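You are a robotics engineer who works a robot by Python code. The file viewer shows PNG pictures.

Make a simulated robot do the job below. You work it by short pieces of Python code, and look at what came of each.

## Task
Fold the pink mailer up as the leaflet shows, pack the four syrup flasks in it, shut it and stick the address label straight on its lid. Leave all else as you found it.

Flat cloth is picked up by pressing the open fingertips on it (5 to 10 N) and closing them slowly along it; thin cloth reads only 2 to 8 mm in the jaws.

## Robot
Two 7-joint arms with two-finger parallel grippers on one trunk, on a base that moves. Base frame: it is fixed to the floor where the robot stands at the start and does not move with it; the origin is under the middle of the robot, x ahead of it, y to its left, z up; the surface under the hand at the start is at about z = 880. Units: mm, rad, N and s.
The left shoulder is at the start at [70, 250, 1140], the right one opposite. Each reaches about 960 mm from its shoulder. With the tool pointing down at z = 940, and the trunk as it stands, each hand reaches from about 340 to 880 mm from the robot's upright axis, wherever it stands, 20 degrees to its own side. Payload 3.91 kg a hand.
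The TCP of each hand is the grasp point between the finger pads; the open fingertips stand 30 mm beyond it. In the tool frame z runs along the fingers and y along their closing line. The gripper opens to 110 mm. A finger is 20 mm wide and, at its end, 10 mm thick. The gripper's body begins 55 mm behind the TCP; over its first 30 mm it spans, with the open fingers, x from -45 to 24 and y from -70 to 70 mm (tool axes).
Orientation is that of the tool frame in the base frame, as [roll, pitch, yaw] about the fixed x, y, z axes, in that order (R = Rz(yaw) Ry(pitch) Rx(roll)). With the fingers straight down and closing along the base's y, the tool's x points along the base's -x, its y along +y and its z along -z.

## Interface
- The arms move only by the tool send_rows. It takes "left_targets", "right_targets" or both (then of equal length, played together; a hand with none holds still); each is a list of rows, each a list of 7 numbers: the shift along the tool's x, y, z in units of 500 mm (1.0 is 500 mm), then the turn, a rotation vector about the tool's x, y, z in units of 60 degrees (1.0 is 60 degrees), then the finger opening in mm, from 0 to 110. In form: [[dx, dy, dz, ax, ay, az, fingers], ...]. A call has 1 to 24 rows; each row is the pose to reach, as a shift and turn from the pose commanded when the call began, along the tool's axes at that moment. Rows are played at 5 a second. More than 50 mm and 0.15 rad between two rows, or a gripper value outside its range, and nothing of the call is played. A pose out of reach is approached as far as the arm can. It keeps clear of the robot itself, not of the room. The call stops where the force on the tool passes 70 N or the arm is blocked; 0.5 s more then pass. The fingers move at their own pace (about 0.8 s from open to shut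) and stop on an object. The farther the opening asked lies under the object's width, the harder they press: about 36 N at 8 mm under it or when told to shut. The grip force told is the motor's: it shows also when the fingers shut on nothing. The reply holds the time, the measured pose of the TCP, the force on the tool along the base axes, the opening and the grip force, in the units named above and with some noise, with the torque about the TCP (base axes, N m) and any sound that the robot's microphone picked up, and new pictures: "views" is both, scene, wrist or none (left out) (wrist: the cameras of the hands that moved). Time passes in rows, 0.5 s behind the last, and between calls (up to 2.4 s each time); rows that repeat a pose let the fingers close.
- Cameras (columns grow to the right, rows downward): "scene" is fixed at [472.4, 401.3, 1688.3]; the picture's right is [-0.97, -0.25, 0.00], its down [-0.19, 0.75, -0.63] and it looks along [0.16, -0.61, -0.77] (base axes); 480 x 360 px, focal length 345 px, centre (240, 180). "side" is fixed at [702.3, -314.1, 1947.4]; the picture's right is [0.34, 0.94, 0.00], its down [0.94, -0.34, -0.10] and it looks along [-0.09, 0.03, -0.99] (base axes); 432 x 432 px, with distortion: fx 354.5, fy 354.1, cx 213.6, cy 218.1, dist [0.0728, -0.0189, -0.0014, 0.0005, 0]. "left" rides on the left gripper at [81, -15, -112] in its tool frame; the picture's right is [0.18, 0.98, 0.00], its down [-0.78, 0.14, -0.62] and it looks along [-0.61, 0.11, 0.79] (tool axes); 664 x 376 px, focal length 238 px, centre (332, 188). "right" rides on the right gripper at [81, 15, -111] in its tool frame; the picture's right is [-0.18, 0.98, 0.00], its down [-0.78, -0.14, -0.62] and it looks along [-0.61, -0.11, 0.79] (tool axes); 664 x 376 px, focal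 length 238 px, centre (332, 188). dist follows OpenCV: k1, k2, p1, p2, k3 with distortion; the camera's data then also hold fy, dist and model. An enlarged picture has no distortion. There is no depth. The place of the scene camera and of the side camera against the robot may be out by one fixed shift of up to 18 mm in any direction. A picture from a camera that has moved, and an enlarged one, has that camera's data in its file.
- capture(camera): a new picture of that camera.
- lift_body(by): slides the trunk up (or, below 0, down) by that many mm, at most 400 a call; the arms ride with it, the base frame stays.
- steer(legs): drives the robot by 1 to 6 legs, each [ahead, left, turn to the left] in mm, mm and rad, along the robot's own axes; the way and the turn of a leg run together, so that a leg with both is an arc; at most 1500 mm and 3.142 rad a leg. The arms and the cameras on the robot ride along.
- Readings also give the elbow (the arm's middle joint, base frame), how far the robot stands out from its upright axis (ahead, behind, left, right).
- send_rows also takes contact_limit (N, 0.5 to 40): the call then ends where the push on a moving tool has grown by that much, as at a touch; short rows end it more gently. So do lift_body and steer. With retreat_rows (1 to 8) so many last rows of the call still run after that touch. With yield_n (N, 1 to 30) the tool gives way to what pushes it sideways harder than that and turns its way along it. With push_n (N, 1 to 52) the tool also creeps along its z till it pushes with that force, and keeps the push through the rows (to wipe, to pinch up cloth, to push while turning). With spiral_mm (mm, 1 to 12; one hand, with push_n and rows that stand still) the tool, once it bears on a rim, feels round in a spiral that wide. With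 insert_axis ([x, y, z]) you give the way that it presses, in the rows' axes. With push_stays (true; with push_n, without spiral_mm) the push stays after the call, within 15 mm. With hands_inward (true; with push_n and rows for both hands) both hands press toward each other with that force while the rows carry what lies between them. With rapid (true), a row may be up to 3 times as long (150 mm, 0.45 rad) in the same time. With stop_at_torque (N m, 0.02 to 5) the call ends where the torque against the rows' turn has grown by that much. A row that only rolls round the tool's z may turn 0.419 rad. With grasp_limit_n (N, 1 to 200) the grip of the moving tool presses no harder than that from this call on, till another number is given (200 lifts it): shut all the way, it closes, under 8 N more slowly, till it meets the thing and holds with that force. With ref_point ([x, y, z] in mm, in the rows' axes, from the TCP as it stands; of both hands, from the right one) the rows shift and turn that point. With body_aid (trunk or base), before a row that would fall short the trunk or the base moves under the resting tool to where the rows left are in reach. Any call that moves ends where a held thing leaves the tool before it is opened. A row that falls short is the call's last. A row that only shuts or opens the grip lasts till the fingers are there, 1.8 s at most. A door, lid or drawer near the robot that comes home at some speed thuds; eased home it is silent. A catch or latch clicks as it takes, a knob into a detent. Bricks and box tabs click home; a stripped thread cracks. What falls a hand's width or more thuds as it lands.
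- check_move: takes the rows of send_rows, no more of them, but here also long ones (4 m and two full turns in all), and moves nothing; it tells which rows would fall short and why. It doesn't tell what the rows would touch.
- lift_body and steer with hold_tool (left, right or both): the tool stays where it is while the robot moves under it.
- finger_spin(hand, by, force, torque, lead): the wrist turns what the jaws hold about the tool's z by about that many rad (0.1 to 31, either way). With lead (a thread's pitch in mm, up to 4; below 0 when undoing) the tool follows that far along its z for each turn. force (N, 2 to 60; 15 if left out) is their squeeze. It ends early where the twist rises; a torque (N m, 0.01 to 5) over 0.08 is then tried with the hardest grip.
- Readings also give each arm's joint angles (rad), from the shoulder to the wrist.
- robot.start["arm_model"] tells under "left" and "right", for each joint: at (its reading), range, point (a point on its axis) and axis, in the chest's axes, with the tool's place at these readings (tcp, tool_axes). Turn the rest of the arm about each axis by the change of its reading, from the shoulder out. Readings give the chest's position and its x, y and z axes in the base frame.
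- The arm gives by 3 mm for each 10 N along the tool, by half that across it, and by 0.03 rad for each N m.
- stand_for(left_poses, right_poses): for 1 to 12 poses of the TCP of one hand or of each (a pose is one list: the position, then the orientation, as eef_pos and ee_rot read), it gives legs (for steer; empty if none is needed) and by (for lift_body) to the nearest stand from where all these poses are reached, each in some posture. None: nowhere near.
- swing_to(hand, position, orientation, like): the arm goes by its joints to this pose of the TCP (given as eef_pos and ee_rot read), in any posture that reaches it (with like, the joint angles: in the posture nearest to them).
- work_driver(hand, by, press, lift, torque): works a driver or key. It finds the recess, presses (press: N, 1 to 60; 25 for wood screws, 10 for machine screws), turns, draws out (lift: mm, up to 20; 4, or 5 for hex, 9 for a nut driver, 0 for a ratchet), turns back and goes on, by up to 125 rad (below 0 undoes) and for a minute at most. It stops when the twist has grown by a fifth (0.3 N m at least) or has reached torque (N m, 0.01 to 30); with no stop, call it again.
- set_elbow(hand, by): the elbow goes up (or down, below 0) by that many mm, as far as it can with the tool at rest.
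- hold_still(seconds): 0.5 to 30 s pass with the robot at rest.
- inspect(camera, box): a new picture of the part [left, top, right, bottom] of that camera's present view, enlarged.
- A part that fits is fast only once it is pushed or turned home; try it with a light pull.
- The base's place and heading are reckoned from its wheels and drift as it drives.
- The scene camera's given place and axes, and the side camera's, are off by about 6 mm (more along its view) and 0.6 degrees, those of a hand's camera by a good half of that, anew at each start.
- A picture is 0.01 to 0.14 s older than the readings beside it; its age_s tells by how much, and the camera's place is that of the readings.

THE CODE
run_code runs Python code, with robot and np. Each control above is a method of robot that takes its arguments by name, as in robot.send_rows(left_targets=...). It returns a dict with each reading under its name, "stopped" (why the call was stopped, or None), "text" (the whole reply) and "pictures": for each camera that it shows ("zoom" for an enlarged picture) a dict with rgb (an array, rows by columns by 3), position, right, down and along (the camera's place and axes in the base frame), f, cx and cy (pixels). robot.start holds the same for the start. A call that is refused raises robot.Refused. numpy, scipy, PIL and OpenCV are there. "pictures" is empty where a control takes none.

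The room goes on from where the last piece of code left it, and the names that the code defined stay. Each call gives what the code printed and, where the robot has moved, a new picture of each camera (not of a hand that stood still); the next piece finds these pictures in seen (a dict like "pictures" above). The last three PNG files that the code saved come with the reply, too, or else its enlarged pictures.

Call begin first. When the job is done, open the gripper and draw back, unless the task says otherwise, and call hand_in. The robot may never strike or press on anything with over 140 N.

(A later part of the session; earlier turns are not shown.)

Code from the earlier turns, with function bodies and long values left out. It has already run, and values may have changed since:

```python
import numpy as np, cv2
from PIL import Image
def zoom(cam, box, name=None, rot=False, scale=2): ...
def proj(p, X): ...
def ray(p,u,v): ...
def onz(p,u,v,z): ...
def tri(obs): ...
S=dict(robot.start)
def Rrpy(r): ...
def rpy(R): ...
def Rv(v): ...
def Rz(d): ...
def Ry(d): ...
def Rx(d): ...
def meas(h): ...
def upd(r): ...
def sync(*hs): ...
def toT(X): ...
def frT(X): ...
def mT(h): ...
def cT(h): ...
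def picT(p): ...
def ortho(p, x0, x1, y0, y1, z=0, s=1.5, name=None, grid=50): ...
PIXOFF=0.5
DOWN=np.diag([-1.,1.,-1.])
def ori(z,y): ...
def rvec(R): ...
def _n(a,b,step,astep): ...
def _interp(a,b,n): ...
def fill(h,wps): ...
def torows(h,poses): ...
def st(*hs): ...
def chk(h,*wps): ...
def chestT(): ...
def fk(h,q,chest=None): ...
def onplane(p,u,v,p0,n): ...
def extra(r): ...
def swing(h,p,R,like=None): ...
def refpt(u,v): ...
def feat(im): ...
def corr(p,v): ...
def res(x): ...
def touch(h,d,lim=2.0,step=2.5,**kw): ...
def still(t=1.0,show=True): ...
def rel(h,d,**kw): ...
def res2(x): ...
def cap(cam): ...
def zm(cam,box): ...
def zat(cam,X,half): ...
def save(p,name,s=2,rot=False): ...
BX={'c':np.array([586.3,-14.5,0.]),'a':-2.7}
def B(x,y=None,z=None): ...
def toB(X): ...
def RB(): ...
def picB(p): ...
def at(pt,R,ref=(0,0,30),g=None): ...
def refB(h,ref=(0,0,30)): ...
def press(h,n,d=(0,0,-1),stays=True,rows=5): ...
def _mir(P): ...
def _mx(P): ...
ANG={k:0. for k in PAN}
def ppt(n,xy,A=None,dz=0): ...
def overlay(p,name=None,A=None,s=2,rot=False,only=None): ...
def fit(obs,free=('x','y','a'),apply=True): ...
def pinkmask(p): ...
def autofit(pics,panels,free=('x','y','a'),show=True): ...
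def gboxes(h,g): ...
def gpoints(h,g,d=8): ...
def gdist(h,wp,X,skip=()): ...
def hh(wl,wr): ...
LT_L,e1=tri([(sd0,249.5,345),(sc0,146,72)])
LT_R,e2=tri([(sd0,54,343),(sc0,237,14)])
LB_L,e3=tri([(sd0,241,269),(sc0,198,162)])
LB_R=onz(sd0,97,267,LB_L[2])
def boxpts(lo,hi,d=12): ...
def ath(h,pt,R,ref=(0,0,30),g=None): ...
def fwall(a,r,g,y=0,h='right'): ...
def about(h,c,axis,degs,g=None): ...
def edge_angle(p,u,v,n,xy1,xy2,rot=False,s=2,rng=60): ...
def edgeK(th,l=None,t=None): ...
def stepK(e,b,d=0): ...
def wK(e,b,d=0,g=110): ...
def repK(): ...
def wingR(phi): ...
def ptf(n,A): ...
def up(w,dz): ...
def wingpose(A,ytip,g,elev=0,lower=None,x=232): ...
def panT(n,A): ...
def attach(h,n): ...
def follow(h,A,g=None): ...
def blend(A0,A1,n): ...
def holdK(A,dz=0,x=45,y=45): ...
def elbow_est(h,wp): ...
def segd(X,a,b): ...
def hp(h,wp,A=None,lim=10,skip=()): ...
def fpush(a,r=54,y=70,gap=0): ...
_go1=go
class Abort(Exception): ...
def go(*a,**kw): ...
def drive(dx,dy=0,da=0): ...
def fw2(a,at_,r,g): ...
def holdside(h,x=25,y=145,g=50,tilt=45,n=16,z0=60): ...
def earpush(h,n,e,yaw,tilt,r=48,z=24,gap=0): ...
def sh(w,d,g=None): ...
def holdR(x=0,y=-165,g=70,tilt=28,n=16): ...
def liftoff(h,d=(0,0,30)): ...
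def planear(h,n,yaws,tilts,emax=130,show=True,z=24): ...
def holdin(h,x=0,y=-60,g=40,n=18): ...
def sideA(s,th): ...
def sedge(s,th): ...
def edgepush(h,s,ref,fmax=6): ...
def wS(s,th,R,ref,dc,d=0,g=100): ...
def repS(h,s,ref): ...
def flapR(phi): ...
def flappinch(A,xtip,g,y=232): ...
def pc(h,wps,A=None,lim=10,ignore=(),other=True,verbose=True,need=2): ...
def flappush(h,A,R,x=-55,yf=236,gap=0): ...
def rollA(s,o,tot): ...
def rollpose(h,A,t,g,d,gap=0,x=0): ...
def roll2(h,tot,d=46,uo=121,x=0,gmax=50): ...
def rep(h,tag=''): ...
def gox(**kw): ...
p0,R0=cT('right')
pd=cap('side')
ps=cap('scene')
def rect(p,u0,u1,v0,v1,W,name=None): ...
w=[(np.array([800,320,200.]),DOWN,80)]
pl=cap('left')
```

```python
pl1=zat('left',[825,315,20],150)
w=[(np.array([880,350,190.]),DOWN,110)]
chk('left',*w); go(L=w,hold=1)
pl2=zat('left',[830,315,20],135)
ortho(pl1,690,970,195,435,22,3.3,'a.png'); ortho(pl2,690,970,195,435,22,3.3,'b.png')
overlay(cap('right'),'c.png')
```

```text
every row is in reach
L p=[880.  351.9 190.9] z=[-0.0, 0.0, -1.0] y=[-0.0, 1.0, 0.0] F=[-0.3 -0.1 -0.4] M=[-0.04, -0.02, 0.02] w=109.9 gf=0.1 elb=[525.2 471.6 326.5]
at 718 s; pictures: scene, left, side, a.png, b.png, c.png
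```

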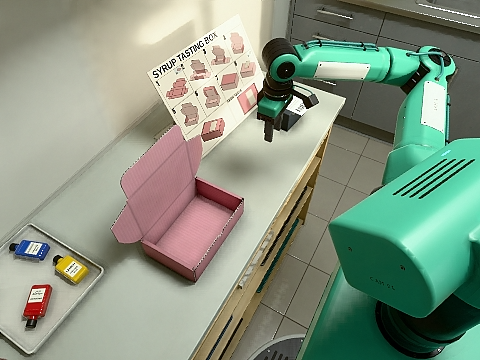

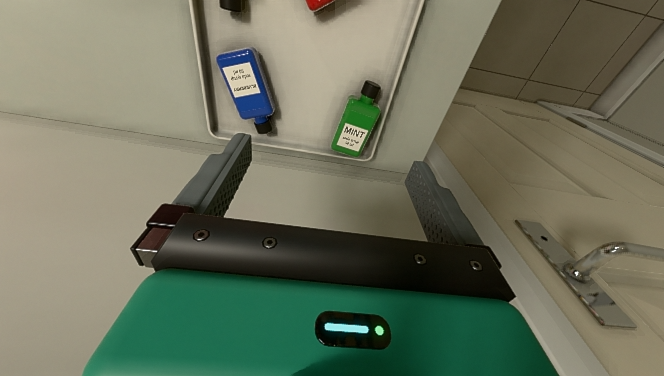

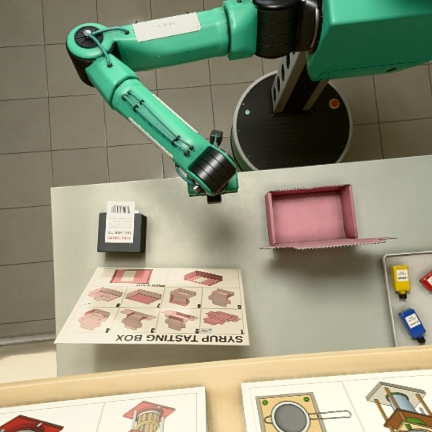

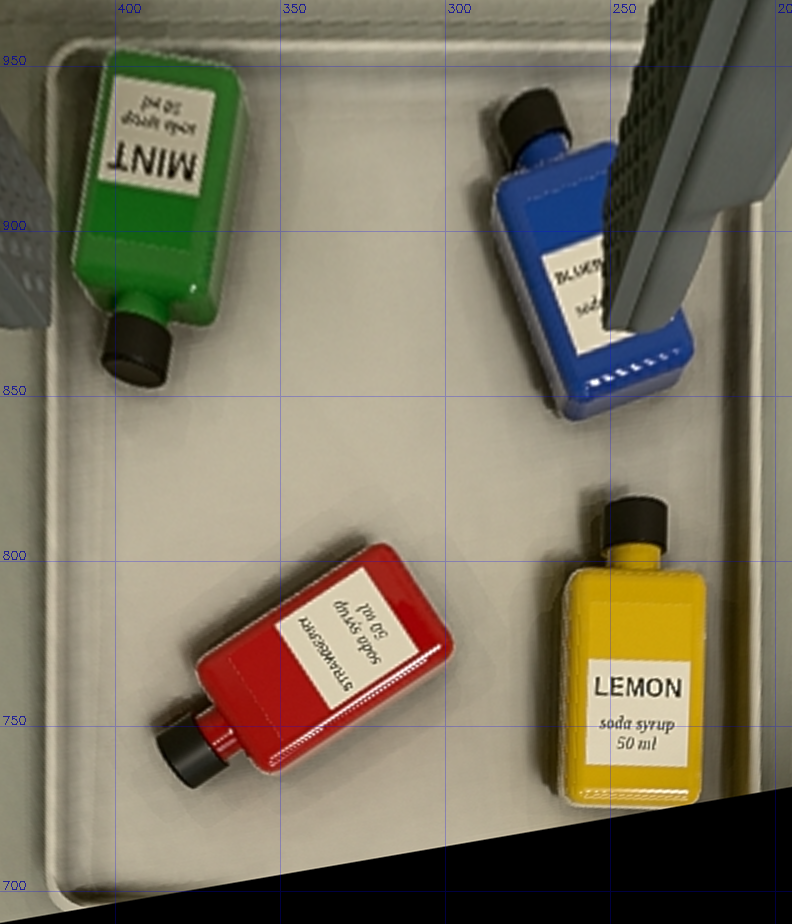

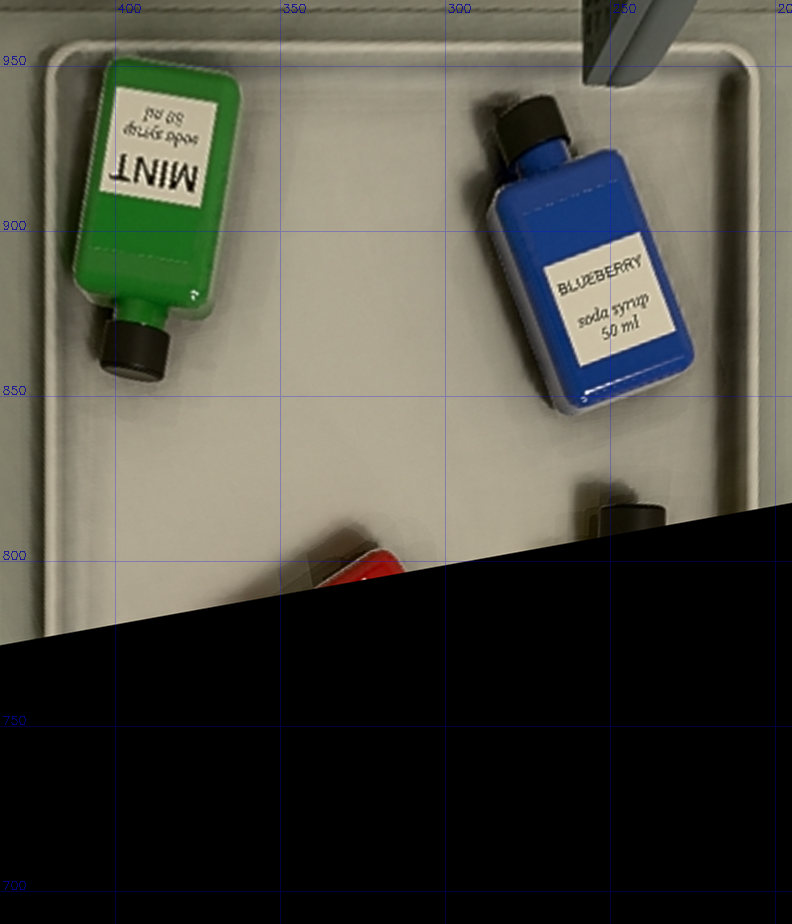

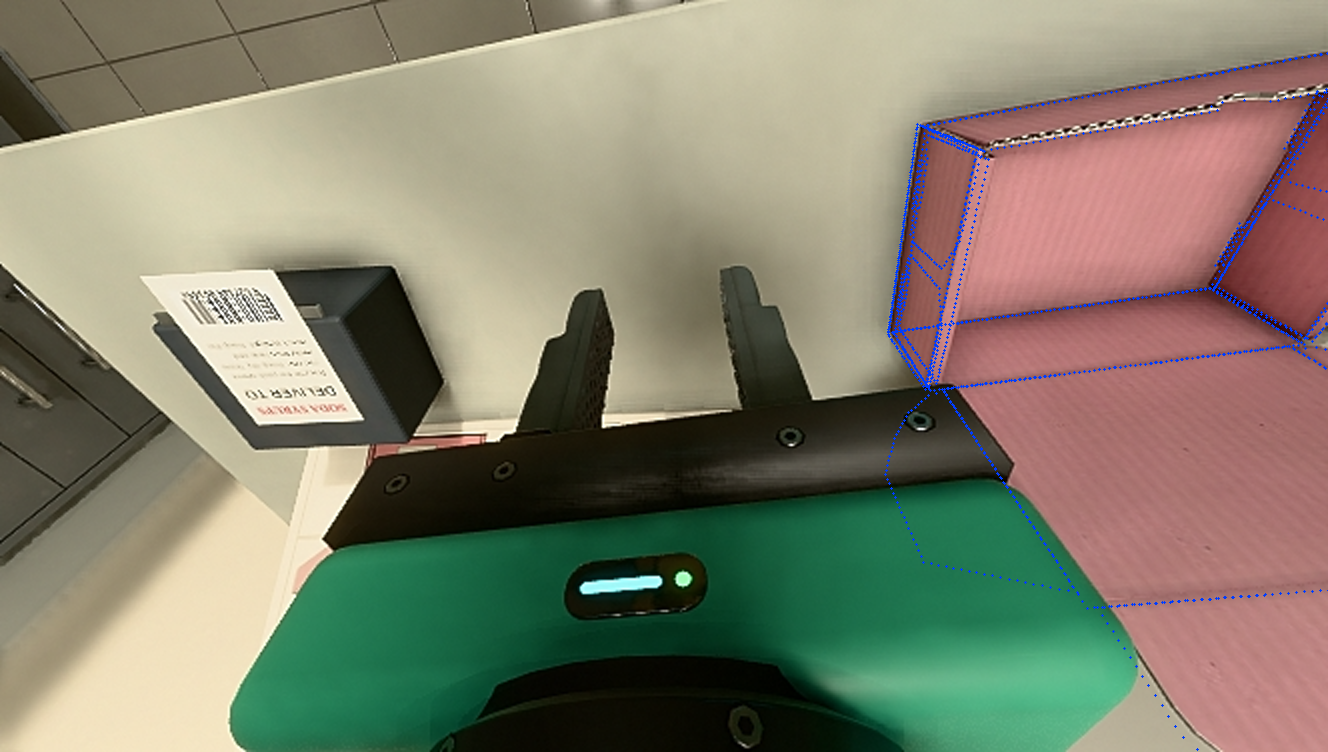

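```python
psz=zat('scene',[825,315,20],170); save(psz,'c.png',2)
G0={'yellow':(754,241.5),'red':(776,329),'blue':(876,250),'green':(922,385)}
def blob(p,xy,z=28,r=32,s=6):
    im=ortho(p,xy[0]-r,xy[0]+r,xy[1]-r,xy[1]+r,z,s,None,0).astype(int)
    sat=im.max(2)-im.min(2); m=((sat<55)&(im.max(2)>120)).astype(np.uint8)
    m=cv2.morphologyEx(m,cv2.MORPH_OPEN,np.ones((5,5),np.uint8))
    cs,_=cv2.findContours(m,cv2.RETR_EXTERNAL,cv2.CHAIN_APPROX_NONE); best=None
    for c in cs:
        (u,v),(w,h),a=cv2.minAreaRect(c)
        if 24*s<w<38*s and 24*s<h<38*s:
            best=(np.array([xy[0]+r-(v+.5)/s,xy[1]+r-(u+.5)/s,z]),w/s,h/s,a)
    return best
OB={}
for k,xy in G0.items():
    rays=[]
    for nm,p in(('l1',pl1),('l2',pl2),('sc',psz)):
        b=blob(p,xy)
        if b is not None and not(k=='blue' and nm=='l1'):
            print(k,nm,b[0].round(1),np.round(b[1:],1)); d=b[0]-p['position']; rays.append((p['position'],d/np.linalg.norm(d)))
    if len(rays)>1:
        A_=sum(np.eye(3)-np.outer(d,d) for o,d in rays); b_=sum((np.eye(3)-np.outer(d,d))@o for o,d in rays)
        print('   ->',np.linalg.solve(A_,b_).round(1))
```

```text
yellow l1 [753.  242.9  28. ] [29.2 30.   1.4]
yellow sc [754. 241.  28.] [29.4 29.8  1.6]
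   -> [753.  242.2  29.1]
red l1 [775.3 329.3  28. ] [29.7 30.4 56.5]
red sc [776.5 327.3  28. ] [30.5 31.  56.4]
   -> [774.3 328.2  31.6]
blue l2 [877.5 252.   28. ] [31.8 31.  69.5]
blue sc [880.3 249.9  28. ] [31.8 31.2 69.7]
   -> [877.2 251.5  30.8]
green l1 [924.5 385.8  28. ] [30.6 31.7  9.5]
green l2 [922.6 385.9  28. ] [30.9 31.9  9.4]
   -> [919.9 384.4  34.2]
at 718 s; pictures: c.png
```

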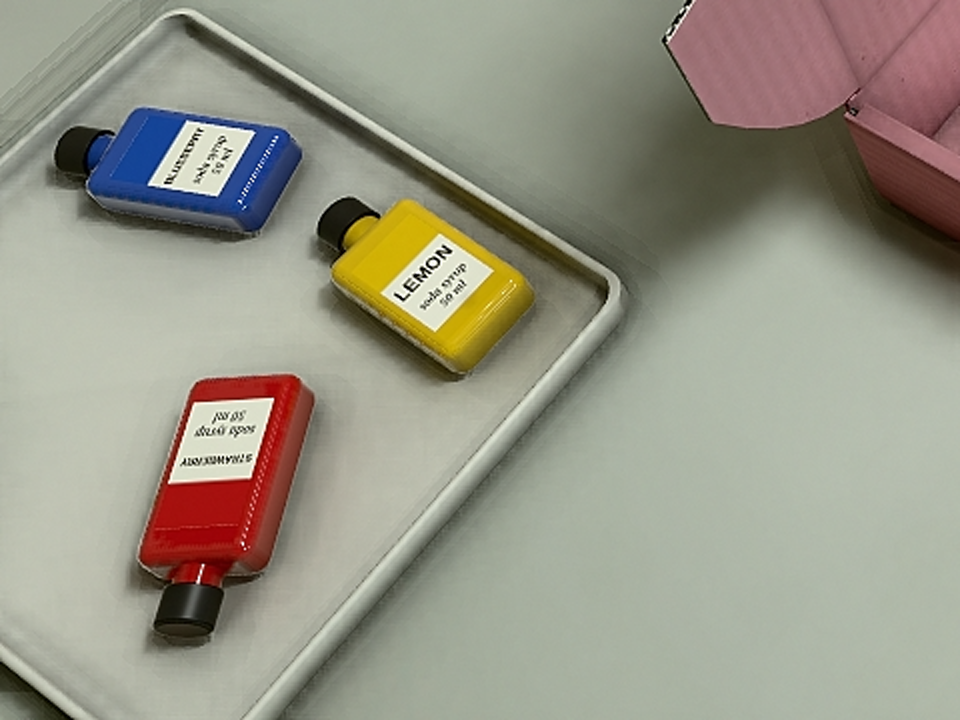

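```python
FL={'red':(np.array([775.0,328.8]),123.5),'yellow':(np.array([753.1,242.5]),-1.4),'blue':(np.array([877.3,251.6]),20.4),'green':(np.array([921.6,385.2]),170.6)}  # label centre, direction of the cap
def flaskpose(k,s,z,g):
    """s: grip point's distance from the flask's base"""
    c,a=FL[k]; d=np.array([np.cos(np.radians(a)),np.sin(np.radians(a))]); yaw=(a+90)%180-90
    p=c+d*(s-26.5)
    return (np.array([p[0],p[1],z+30.]),Rz(yaw)@DOWN,g)
def settle(h,w,n=2):
    """correct the commanded pose until the measured one is on target"""
    key='L' if h=='left' else 'R'
    for i in range(n):
        pm,Rm=mT(h); pc_,Rc=cT(h); e=w[0]-pm
        if np.linalg.norm(e)<0.8: break
        _go1(**{key:(pc_+e*0.9,Rc)},quiet=True,resync=0,hold=1)
    return mT(h)[0]-w[0]
w=[flaskpose('red',35,110,60),flaskpose('red',35,45,60)]
chk('left',*w,flaskpose('red',35,11,60))
go(L=w,hold=1); print(settle('left',w[-1]),S['left_joint angles'])
def showfingers(p,h,im,s,z):
    pm,Rm=mT(h); g=S[h+'_grip_width']
    for sg in(1,-1):
        C=np.array([[-10,sg*g/2,30],[10,sg*g/2,30],[10,sg*(g/2+10),30],[-10,sg*(g/2+10),30]])@Rm.T+pm
        C[:,2]=z; cv2.polylines(im,[np.round(proj(p,C)*s).astype(np.int32)],True,(0,0,255),1)
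    return im
def look(h,name,z=26,half=60):
    pm,Rm=mT(h); p=zat(h,[pm[0],pm[1],z],half); im=cv2.resize(p['rgb'],None,fx=1.6,fy=1.6,interpolation=cv2.INTER_CUBIC)
    Image.fromarray(showfingers(p,h,im,1.6,z)).save(name); return p
p=look('left','a.png'); print(blob(p,FL['red'][0],30))
```

```text
left hand would fall short: row 1, 2, 3 (row 1: joint 7 at its end (1 is at the shoulder); short by 63.0 mm and 0.506 rad; another posture of the arm reaches the last pose; with body_aid the robot looks for a place from which the rows are in reach)
   > left hand out of reach, approached as far as the arm can: row 5 (row 5: joint 7 at its end (1 is at the shoulder); short by 8.0 mm and 0.07 rad)
   ! short left 108.3 0.506
L p=[825.8 346.2 167.4] z=[0.0, 0.0, -1.0] y=[0.46, 0.89, 0.0] F=[-0.6  0.4 -0.3] M=[-0.02, 0.0, 0.03] w=60.2 gf=0.0 elb=[506.5 539.7 311.3]
L p=[825.8 346.2 167.4] z=[0.0, 0.0, -1.0] y=[0.46, 0.89, 0.0] F=[-0.6  0.4 -0.3] M=[-0.02, 0.0, 0.03] w=60.2 gf=0.0 elb=[506.5 539.7 311.3]
R p=[ 488.6 -271.3  200.4] z=[0.0, -0.0, -1.0] y=[-0.0, 1.0, -0.0] F=[-0.5 -0.3  0.2] M=[0.03, 0.02, 0.04] w=39.7 gf=0.1 elb=[ 197.7 -495.8  324.5]
Traceback (most recent call last):
  File "code112", line 17, in <module>
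    go(L=w,hold=1); print(settle('left',w[-1]),S['left_joint angles'])
    ~~^^^^^^^^^^^^
  File "code60", line 7, in go
    st(); raise Abort(r['stopped'] or 'short or leant')
          ^^^^^^^^^^^^^^^^^^^^^^^^^^^^^^^^^^^^^^^^^^^^^
Abort: short or leant
at 720 s; pictures: scene, left, side
```

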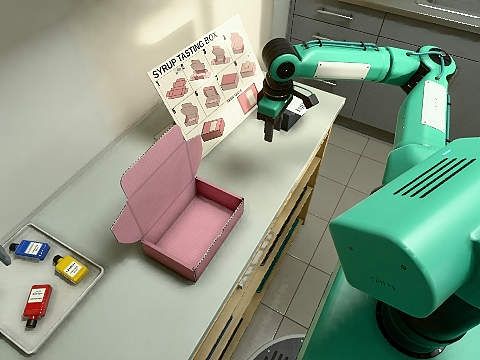

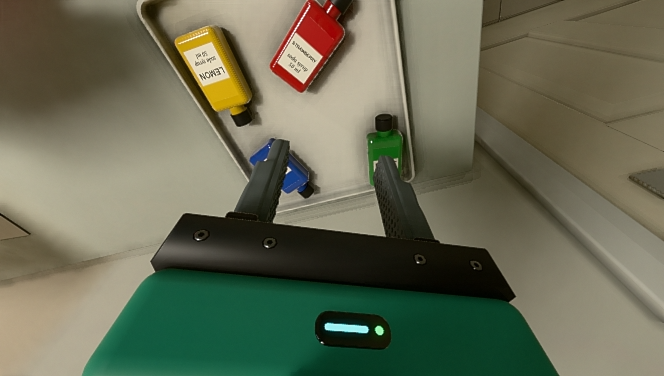

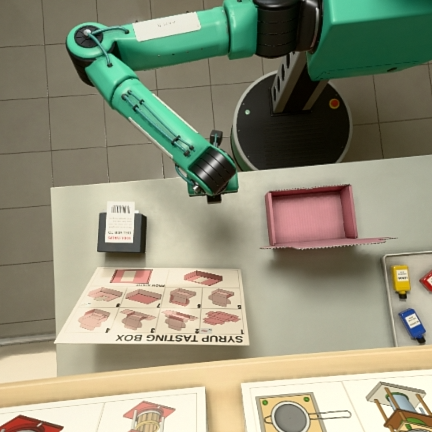

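```python
def chk(h,*wps):
    r=robot.check_move(**{h+'_targets':torows(h,fill(h,wps))}); print(r['text']); return r['text'].startswith('every row')
sync('left')
P=flaskpose('red',35,130,60)[0]
w=[(P,Rz(a)@DOWN,60) for a in(0,75,150,225,303.5)]
if chk('left',*w):
    go(L=w,quiet=True); print(S['left_joint angles'])
    w=flaskpose('red',35,45,60)
    if chk('left',w,flaskpose('red',35,11,60)):
        go(L=w,hold=1); print(settle('left',w),S['left_joint angles'])
def showfingers(p,h,im,s,z):
    pm,Rm=mT(h); g=S[h+'_grip_width']
    for sg in(1,-1):
        C=np.array([[-10,sg*g/2,30],[10,sg*g/2,30],[10,sg*(g/2+10),30],[-10,sg*(g/2+10),30]])@Rm.T+pm
        C[:,2]=z; cv2.polylines(im,[np.round(proj(p,C)*s).astype(np.int32)],True,(0,0,255),1)
    return im
def look(h,name,z=26,half=60):
    pm,Rm=mT(h); p=zat(h,[pm[0],pm[1],z],half); im=cv2.resize(p['rgb'],None,fx=1.6,fy=1.6,interpolation=cv2.INTER_CUBIC)
    Image.fromarray(showfingers(p,h,im,1.6,z)).save(name); return p
p=look('left','a.png'); print(blob(p,FL['red'][0],30))
```

```text
left hand would fall short: row 4, 5 (row 4: joint 7 at its end (1 is at the shoulder); short by 0.0 mm and 1.693 rad; another posture of the arm reaches the last pose; with body_aid the robot looks for a place from which the rows are in reach)
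(array([773.1, 328.3,  30. ]), 29.68340555826823, 30.574864705403645, 56.481990814208984)
at 720 s; pictures: scene, side, a.png
```

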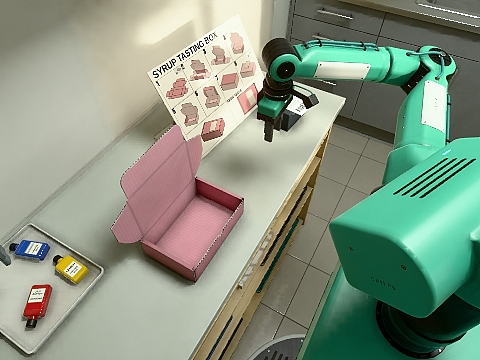

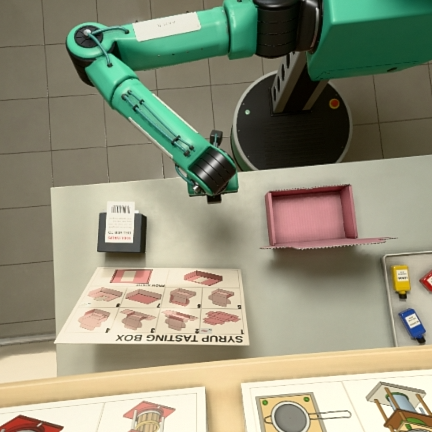

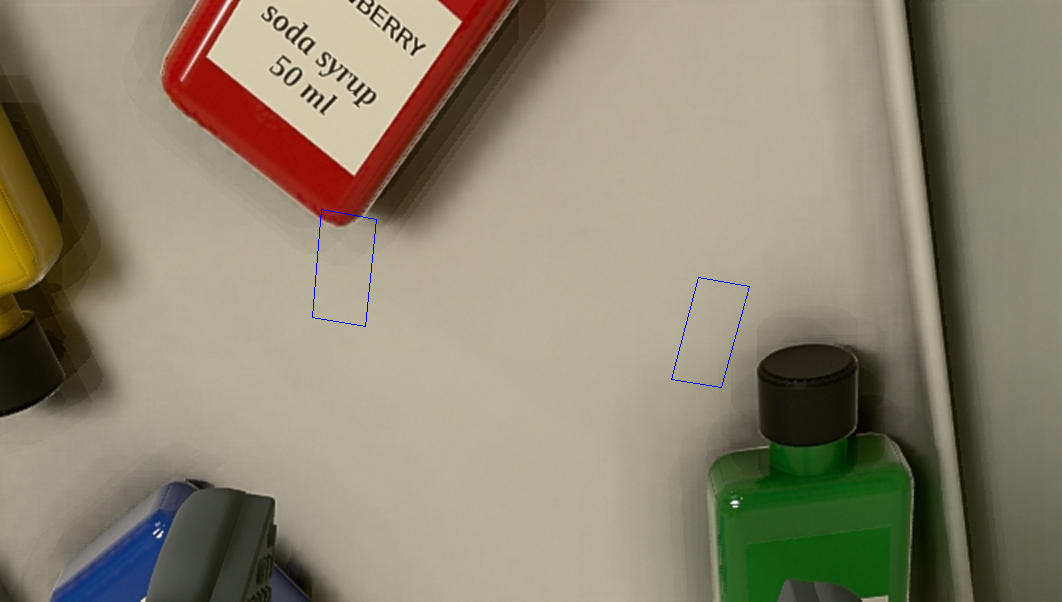

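```python
FL['red']=(np.array([773.8,328.5]),123.5)
P=flaskpose('red',35,130,60)[0]
for part in((0,70,135),(220,303.5)):
    w=[(P,Rz(a)@DOWN,60) for a in part]
    if not chk('left',*w): raise Abort('reach')
    go(L=w,quiet=True); print(S['left_joint angles'])
w=flaskpose('red',35,45,60)
if chk('left',w,flaskpose('red',35,11,60)):
    go(L=w,hold=1); print(settle('left',w),S['left_joint angles'])
p=look('left','a.png'); print(blob(p,FL['red'][0],30))
```

```text
every row is in reach
[1.597, 0.52, -1.45, 1.311, -1.585, 1.707, 0.003]
every row is in reach
[1.576, 0.518, -1.41, 1.314, -1.609, 1.728, 2.951]
every row is in reach
L p=[769.  334.5  72.4] z=[0.0, 0.0, -1.0] y=[0.83, 0.56, 0.0] F=[0.3 0.1 0.3] M=[-0.01, 0.01, -0.01] w=60.2 gf=0.1 elb=[490.3 582.9 267.4]
[0.  0.6 0.4] [1.51, 0.534, -1.525, 1.328, -1.627, 1.569, 2.95]
(array([774.7, 327.8,  30. ]), 29.8151372273763, 24.175684611002605, 56.3099365234375)
at 735 s; pictures: scene, left, side, a.png
```

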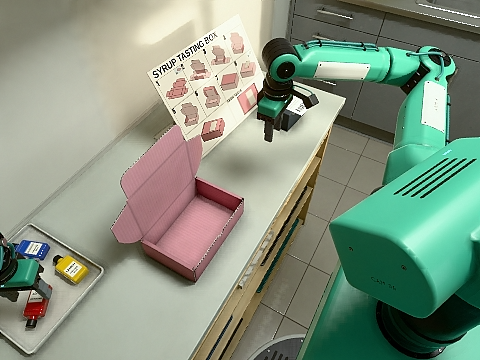

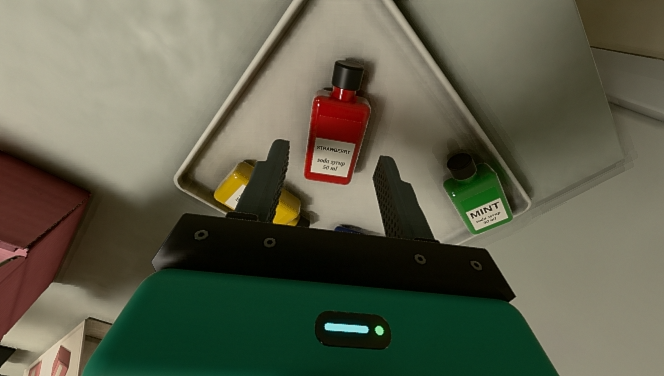

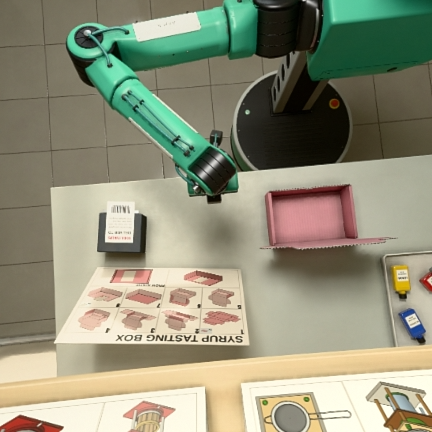

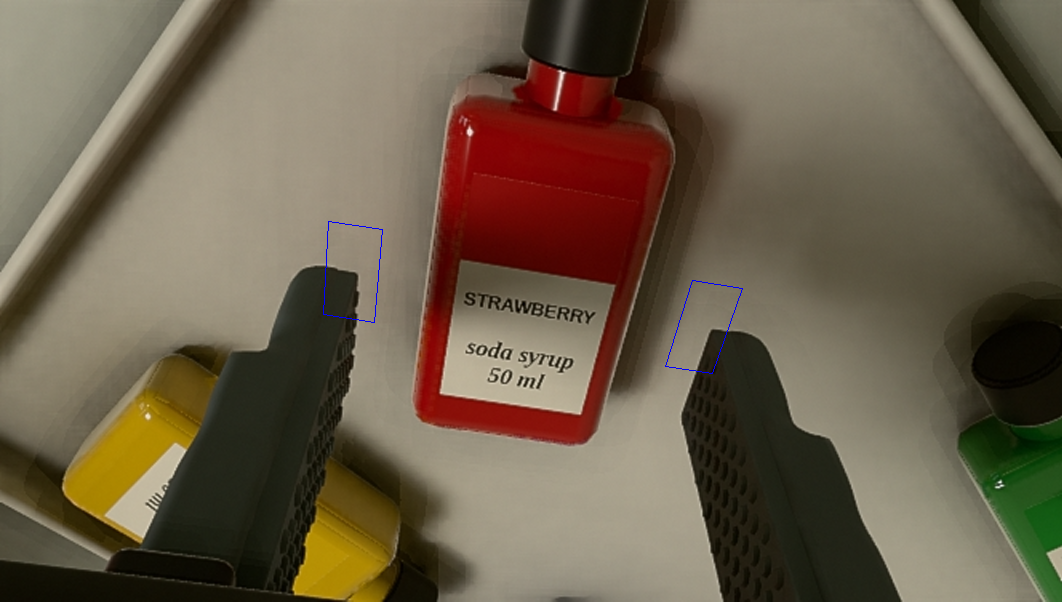

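```python
rel('left',[0,0,-25],step=8,quiet=True,resync=0)
touch('left',[0,0,-18],lim=2.5,quiet=True); print('floor',mT('left')[0][2]-30)
ZF=mT('left')[0][2]-30
rel('left',[0,0,4.5],step=5,quiet=True,resync=0,hold=1); sync('left')
gox(L=(None,None,35),hold=4,quiet=True,resync=0); st('left')
HELD=mT('left')[0][2]-30-ZF; print('tip above flask bottom',HELD)
rel('left',[0,0,25],step=6,quiet=True,resync=0); rel('left',[0,0,85],step=20,resync=0,hold=3); print(S['left_mean force'])
```

```text
floor 4.0
L p=[768.9 336.9  37.4] z=[-0.0, 0.0, -1.0] y=[0.83, 0.56, -0.0] F=[-0.3  0.5 -0.5] M=[-0.03, 0.01, -0.01] w=41.3 gf=28.7 elb=[490.4 582.9 253.7]
tip above flask bottom 3.3999999999999773
L p=[767.5 335.4 146.9] z=[-0.01, 0.0, -1.0] y=[0.83, 0.56, -0.0] F=[-0.7 -0.3 -1. ] M=[-0.02, 0.03, 0.03] w=41.3 gf=28.9 elb=[492.9 584.9 296.2]
[-0.38, -0.09, -0.9]
at 743 s; pictures: scene, left, side
```

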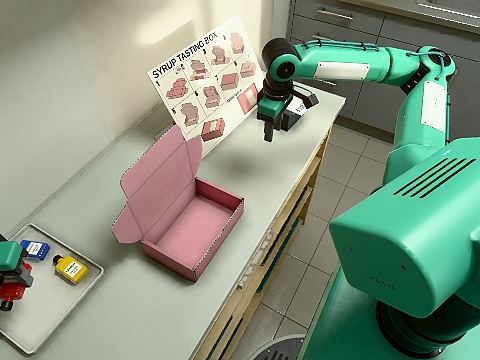

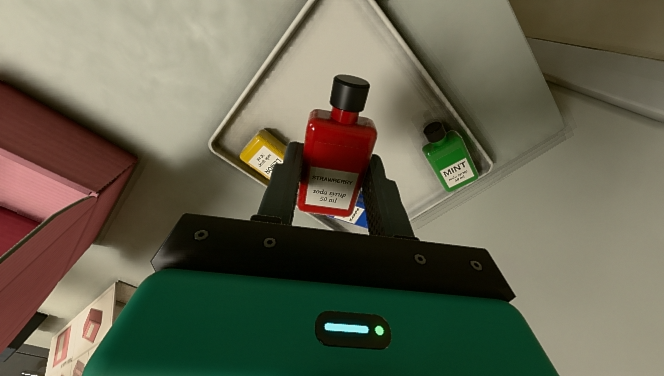

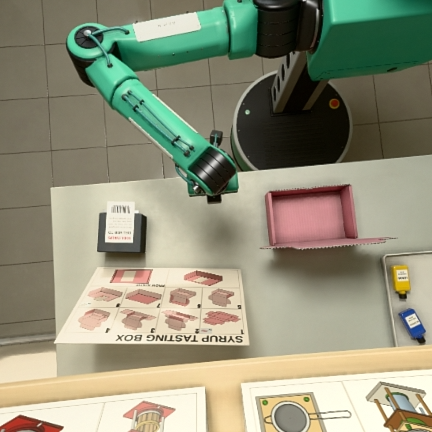

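```python
P=cT('left')[0]
for part in((240,170),(90,0)):
    w=[(P,Rz(a)@DOWN) for a in part]
    if not chk('left',*w): raise Abort('reach')
    go(L=w,quiet=True)
print(S['left_joint angles'])
w=[ath('left',[10,300,115],DOWN),ath('left',[12,-69,115],DOWN),ath('left',[15,-69,85],DOWN)]
pc('left',w)
if chk('left',*w,ath('left',[15,-69,6],DOWN)):
    go(L=w,hold=1); print(settle('left',w[-1]),S['left_joint angles'])
pl=cap('left'); overlay(pl,'a.png')
```

```text
every row is in reach
every row is in reach
[1.587, 0.529, -1.461, 1.321, -1.587, 1.691, -2.353]
path left {}
every row is in reach
L p=[573.3 -71.  115.8] z=[0.0, -0.0, -1.0] y=[-0.0, 1.0, -0.0] F=[ 0.7 -0.7 -0.4] M=[0.03, -0.0, -0.02] w=41.3 gf=28.6 elb=[526.3 298.  297. ]
[-0.3  0.5 -1.1] [1.581, -0.199, -1.539, 1.304, -1.574, 1.597, -1.639]
at 760 s; pictures: scene, left, side, a.png
```

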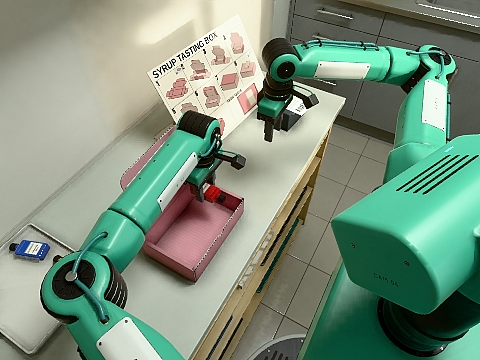

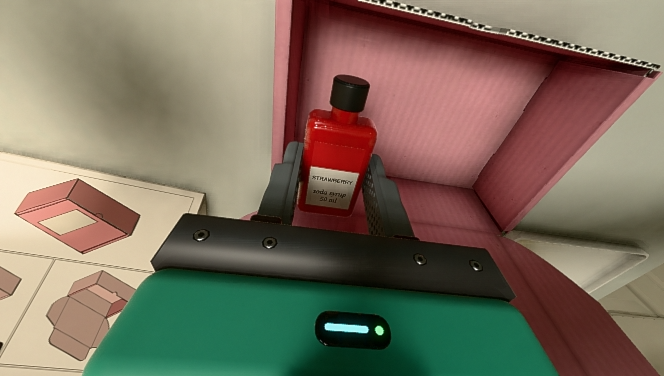

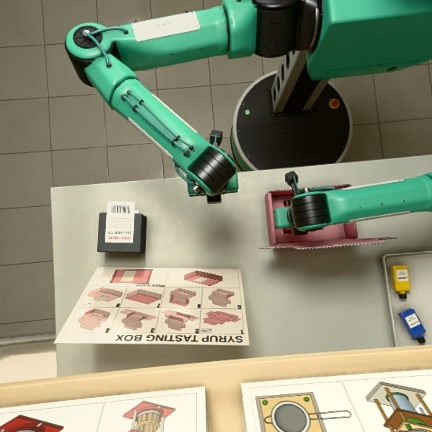

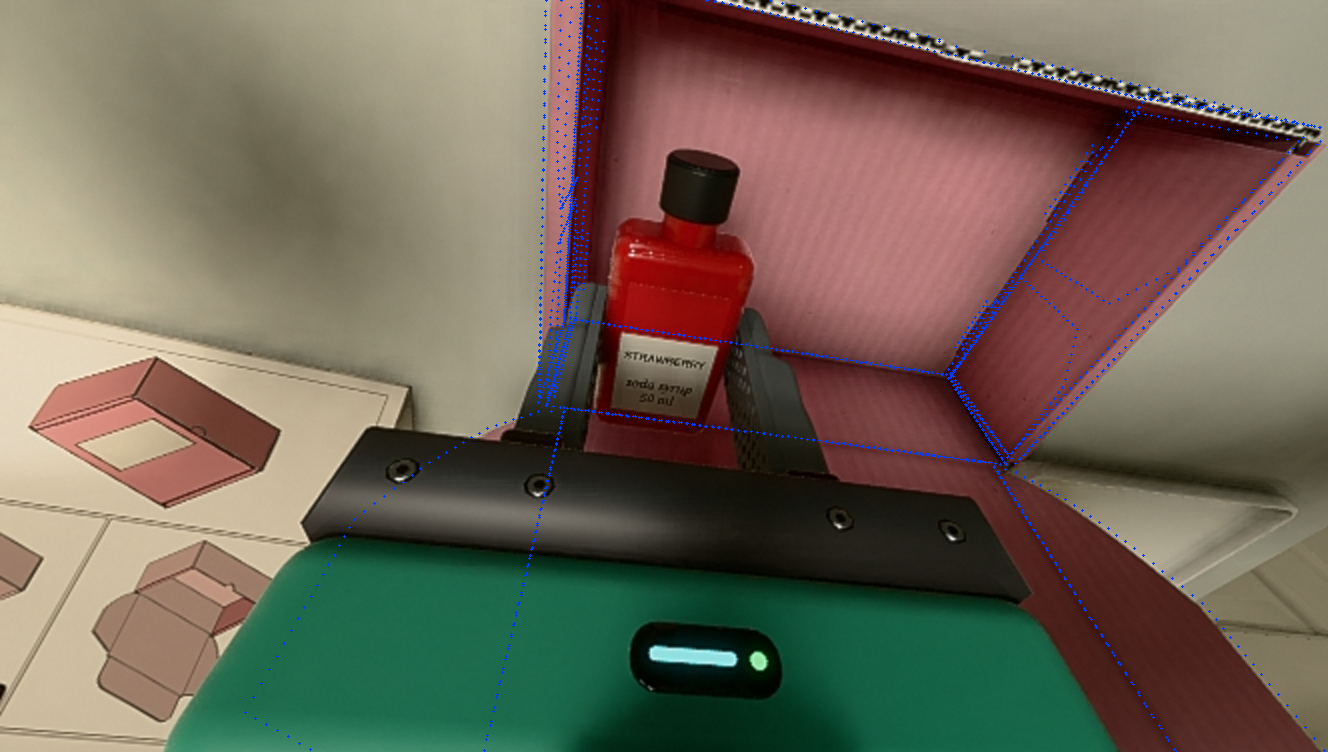

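```python
BX['c'][1]+=1.0
def placeflask(x,y,held):
    w=ath('left',[x,y,82],DOWN); go(L=w,quiet=True,resync=0); settle('left',w)
    p,R=cT('left'); r=go(L=(p+[0,0,-(82-36)],R),step=8,quiet=True,resync=0,hold=1)
    w=ath('left',[x,y,36],DOWN); print('err',settle('left',w).round(1),np.round(S['left_ft_force'],1))
    r=touch('left',[0,0,-(36-held)-3],lim=2.5,quiet=True); rep('left','down')
    if refB('left')[2]>held+3+4: raise Abort('landed high')
def release(g=46):
    gox(L=(None,None,g),hold=3,quiet=True,resync=0); rep('left','open')
    rel('left',[0,0,32],step=5,quiet=True,resync=0); rep('left'); rel('left',[0,0,70],step=20,quiet=True)
placeflask(15,-69,HELD); release()
overlay(cap('left'),'a.png')
```

```text
err [-0.1  0.   1.2] [-0.3 -0.8  0.2]
   > stopped in row 15 (left hand): the force on the tool changed by as much as was asked; the commanded pose now lies on the row's line, as far along as the tool got
down [ 15.  -68.5   6.1] [0.3 0.  0.2] [-0.4 -0.5 -0.1] w 41.3 gf []
open [ 14.4 -68.7   6.6] [-0.3 -0.6 -0.2] [-0.2  0.5 -0.1] w 46.3 gf []
 [ 15.  -67.6  38. ] [ 0.4 -0.7  0.5] [0.5 0.1 0. ] w 46.3 gf []
at 772 s; pictures: scene, left, side, a.png
```

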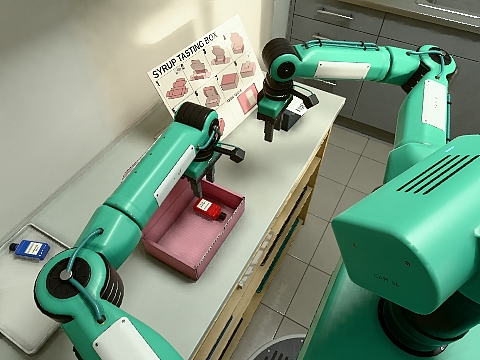

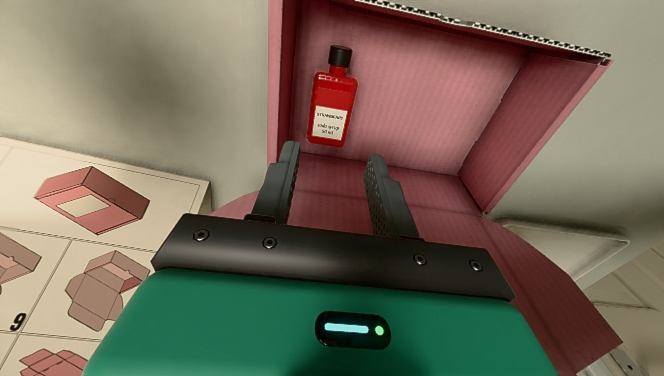

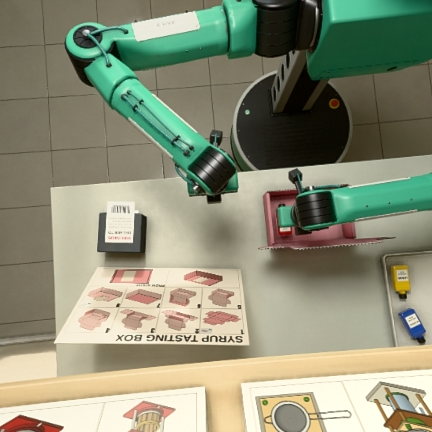

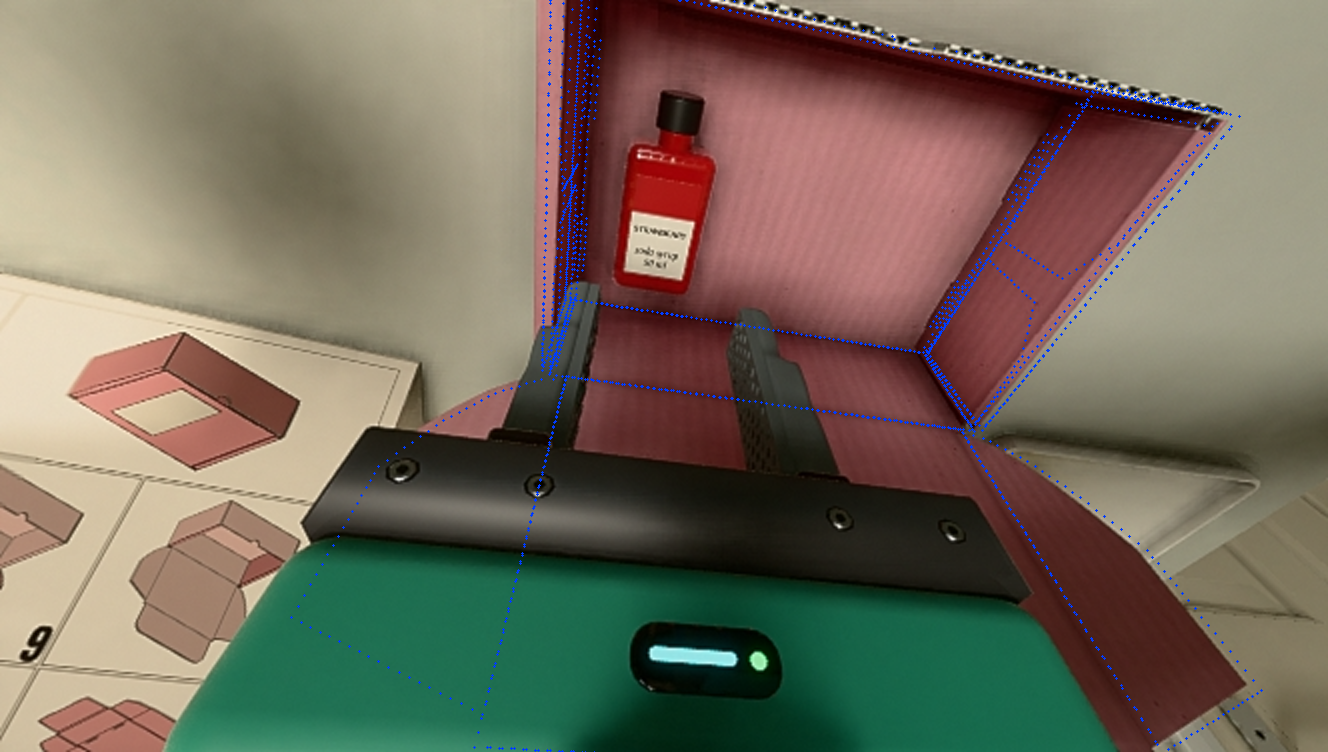

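```python
pl=cap('left'); pz=zat('left',B([0,-40,20]),95)
autofit([pl],['lid','wL','wR','F','oL','oR'],free=('x','y','a'))
overlay(pl,'b.png')
b=blob(pz,B([23,-66,0])[:2],28); print(b, toB(b[0]) if b else None)
w=[ath('left',[5,-60,115],DOWN),ath('left',[5,300,115],DOWN),flaskpose('green',30,115,50),flaskpose('green',30,42,50)]
pc('left',w[:3])
if chk('left',*w,flaskpose('green',30,8,50)):
    go(L=w,hold=1); print(settle('left',w[-1]),S['left_joint angles'])
p=look('left','a.png',z=24,half=45); print(blob(p,FL['green'][0],29))
ortho(p,860,970,340,440,24,8,'c.png',10)
```

```text
{'x': 561.96, 'y': -4.09, 'a': -0.27} inliers 0.37
(array([582.5, -69. ,  28. ]), 30.166666666666668, 29.5, 90.0) [ 20.8 -64.8  28. ]
path left {'obst': (22.3, 'wrist', 2)}
left hand would fall short: row 3, 4, 5 (row 3: joint 7 at its end (1 is at the shoulder); short by 27.0 mm and 0.017 rad; no clear posture reaches the last pose from here; it does with the base 100.0 mm ahead and 0.0 to the left; it does with the tool turned by [0.175, -0.489, 0.0] rad about the base axes; with body_aid the robot looks for a place from which the rows are in reach)
None
at 772 s; pictures: scene, side, b.png, a.png, c.png
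```

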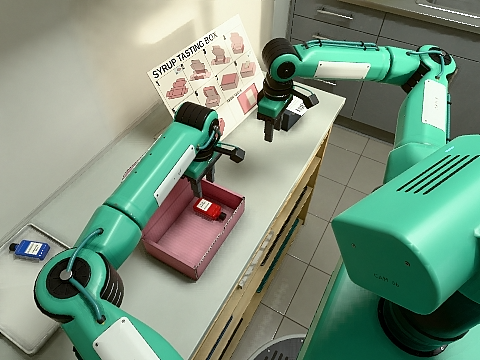

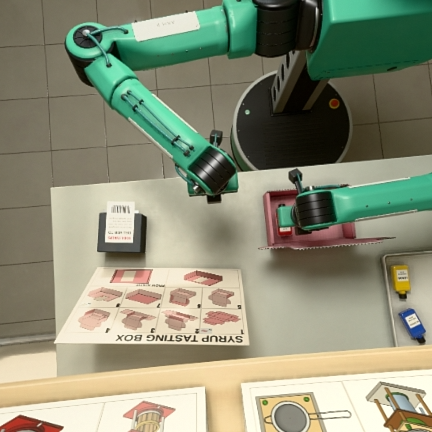

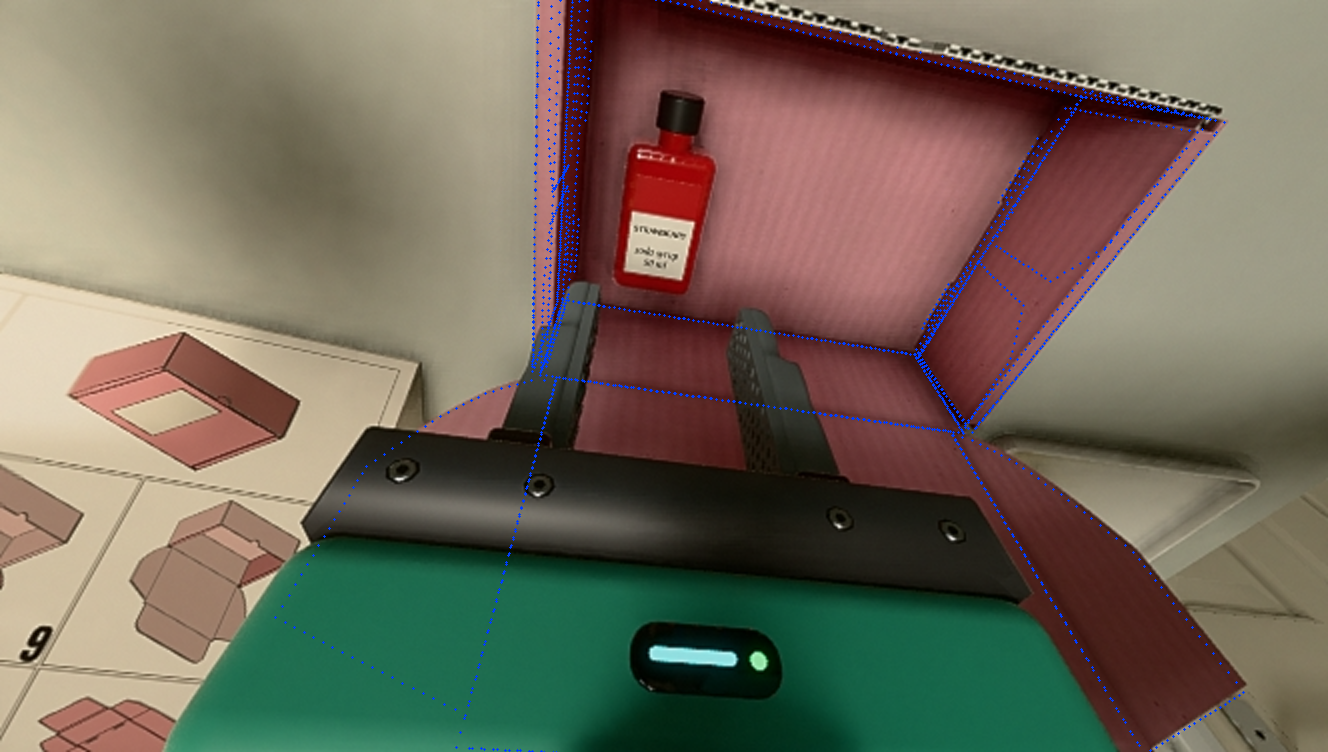

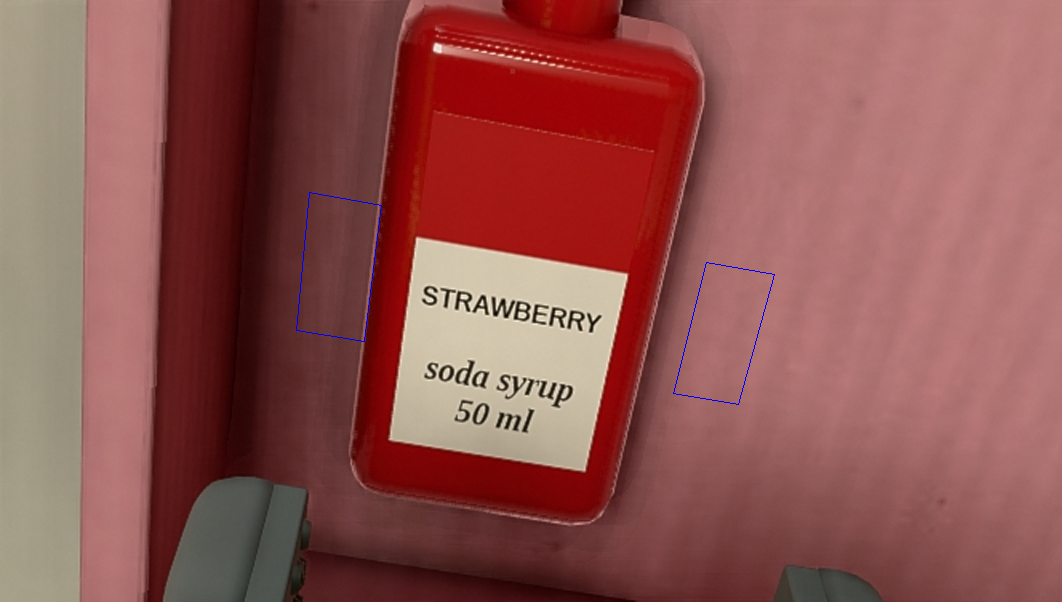

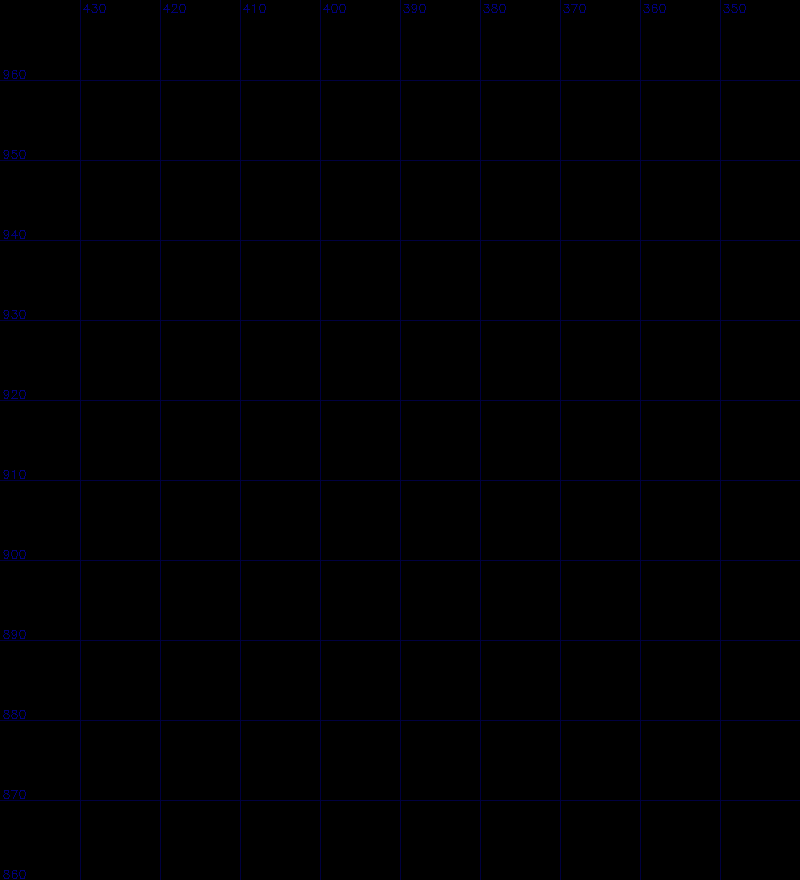

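```python
w=[ath('left',[13,-27,90],DOWN,g=0),ath('left',[13,-27,11],DOWN,g=0)]
go(L=w,step=15,quiet=True,hold=1); settle('left',w[-1])
w=ath('left',[13,-43,11],DOWN,g=0); go(L=w,step=2.5,quiet=True,hold=1,resync=0); print(settle('left',w)); rep('left')
go(L=[ath('left',[13,-35,12],DOWN),ath('left',[10,-35,110],DOWN,g=50)],step=15,quiet=True,hold=2)
pl=cap('left'); pz=zat('left',B([0,-40,20]),95)
autofit([pl],['lid','wL','wR','F','oL','oR'],free=('x','y','a'))
b=blob(pz,B([23,-73,0])[:2],28); print(b, toB(b[0]) if b else None)
def flaskpose(k,s,z,g,t=0):
    c,a=FL[k]; d=np.array([np.cos(np.radians(a)),np.sin(np.radians(a))]); yaw=(a+90)%180-90
    p=c+d*(s-26.5); R=Rz(yaw)@Ry(-t)@DOWN
    # z: height of the lowest fingertip corner; p lies under the pad's middle at flask mid-height
    tip=np.array([p[0],p[1],z+10*np.sin(np.radians(t))]); tip[:2]+=R[:2,2]*8
    return (tip-R[:,2]*30,R,g)
for t in(10,15,20):
    print(t); chk('left',ath('left',[5,300,115],DOWN),flaskpose('green',33,115,50,t),flaskpose('green',33,42,50,t),flaskpose('green',33,8,50,t))
```

```text
[ 0.1 -0.5 -0.7]
 [ 13.  -43.5  11.3] [-0.7 -0.5  0.6] [0.6 0.9 0.2] w 0.0 gf []
{'x': 563.14, 'y': -11.7, 'a': -0.35} inliers 0.42
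(array([582.1, -97.3,  28. ]), 29.567339579264324, 30.519546508789062, 0.36493632197380066) [ 19.5 -85.5  28. ]
10
every row is in reach
15
every row is in reach
20
every row is in reach
at 780 s; pictures: scene, left, side, 1016_zoom.png
```

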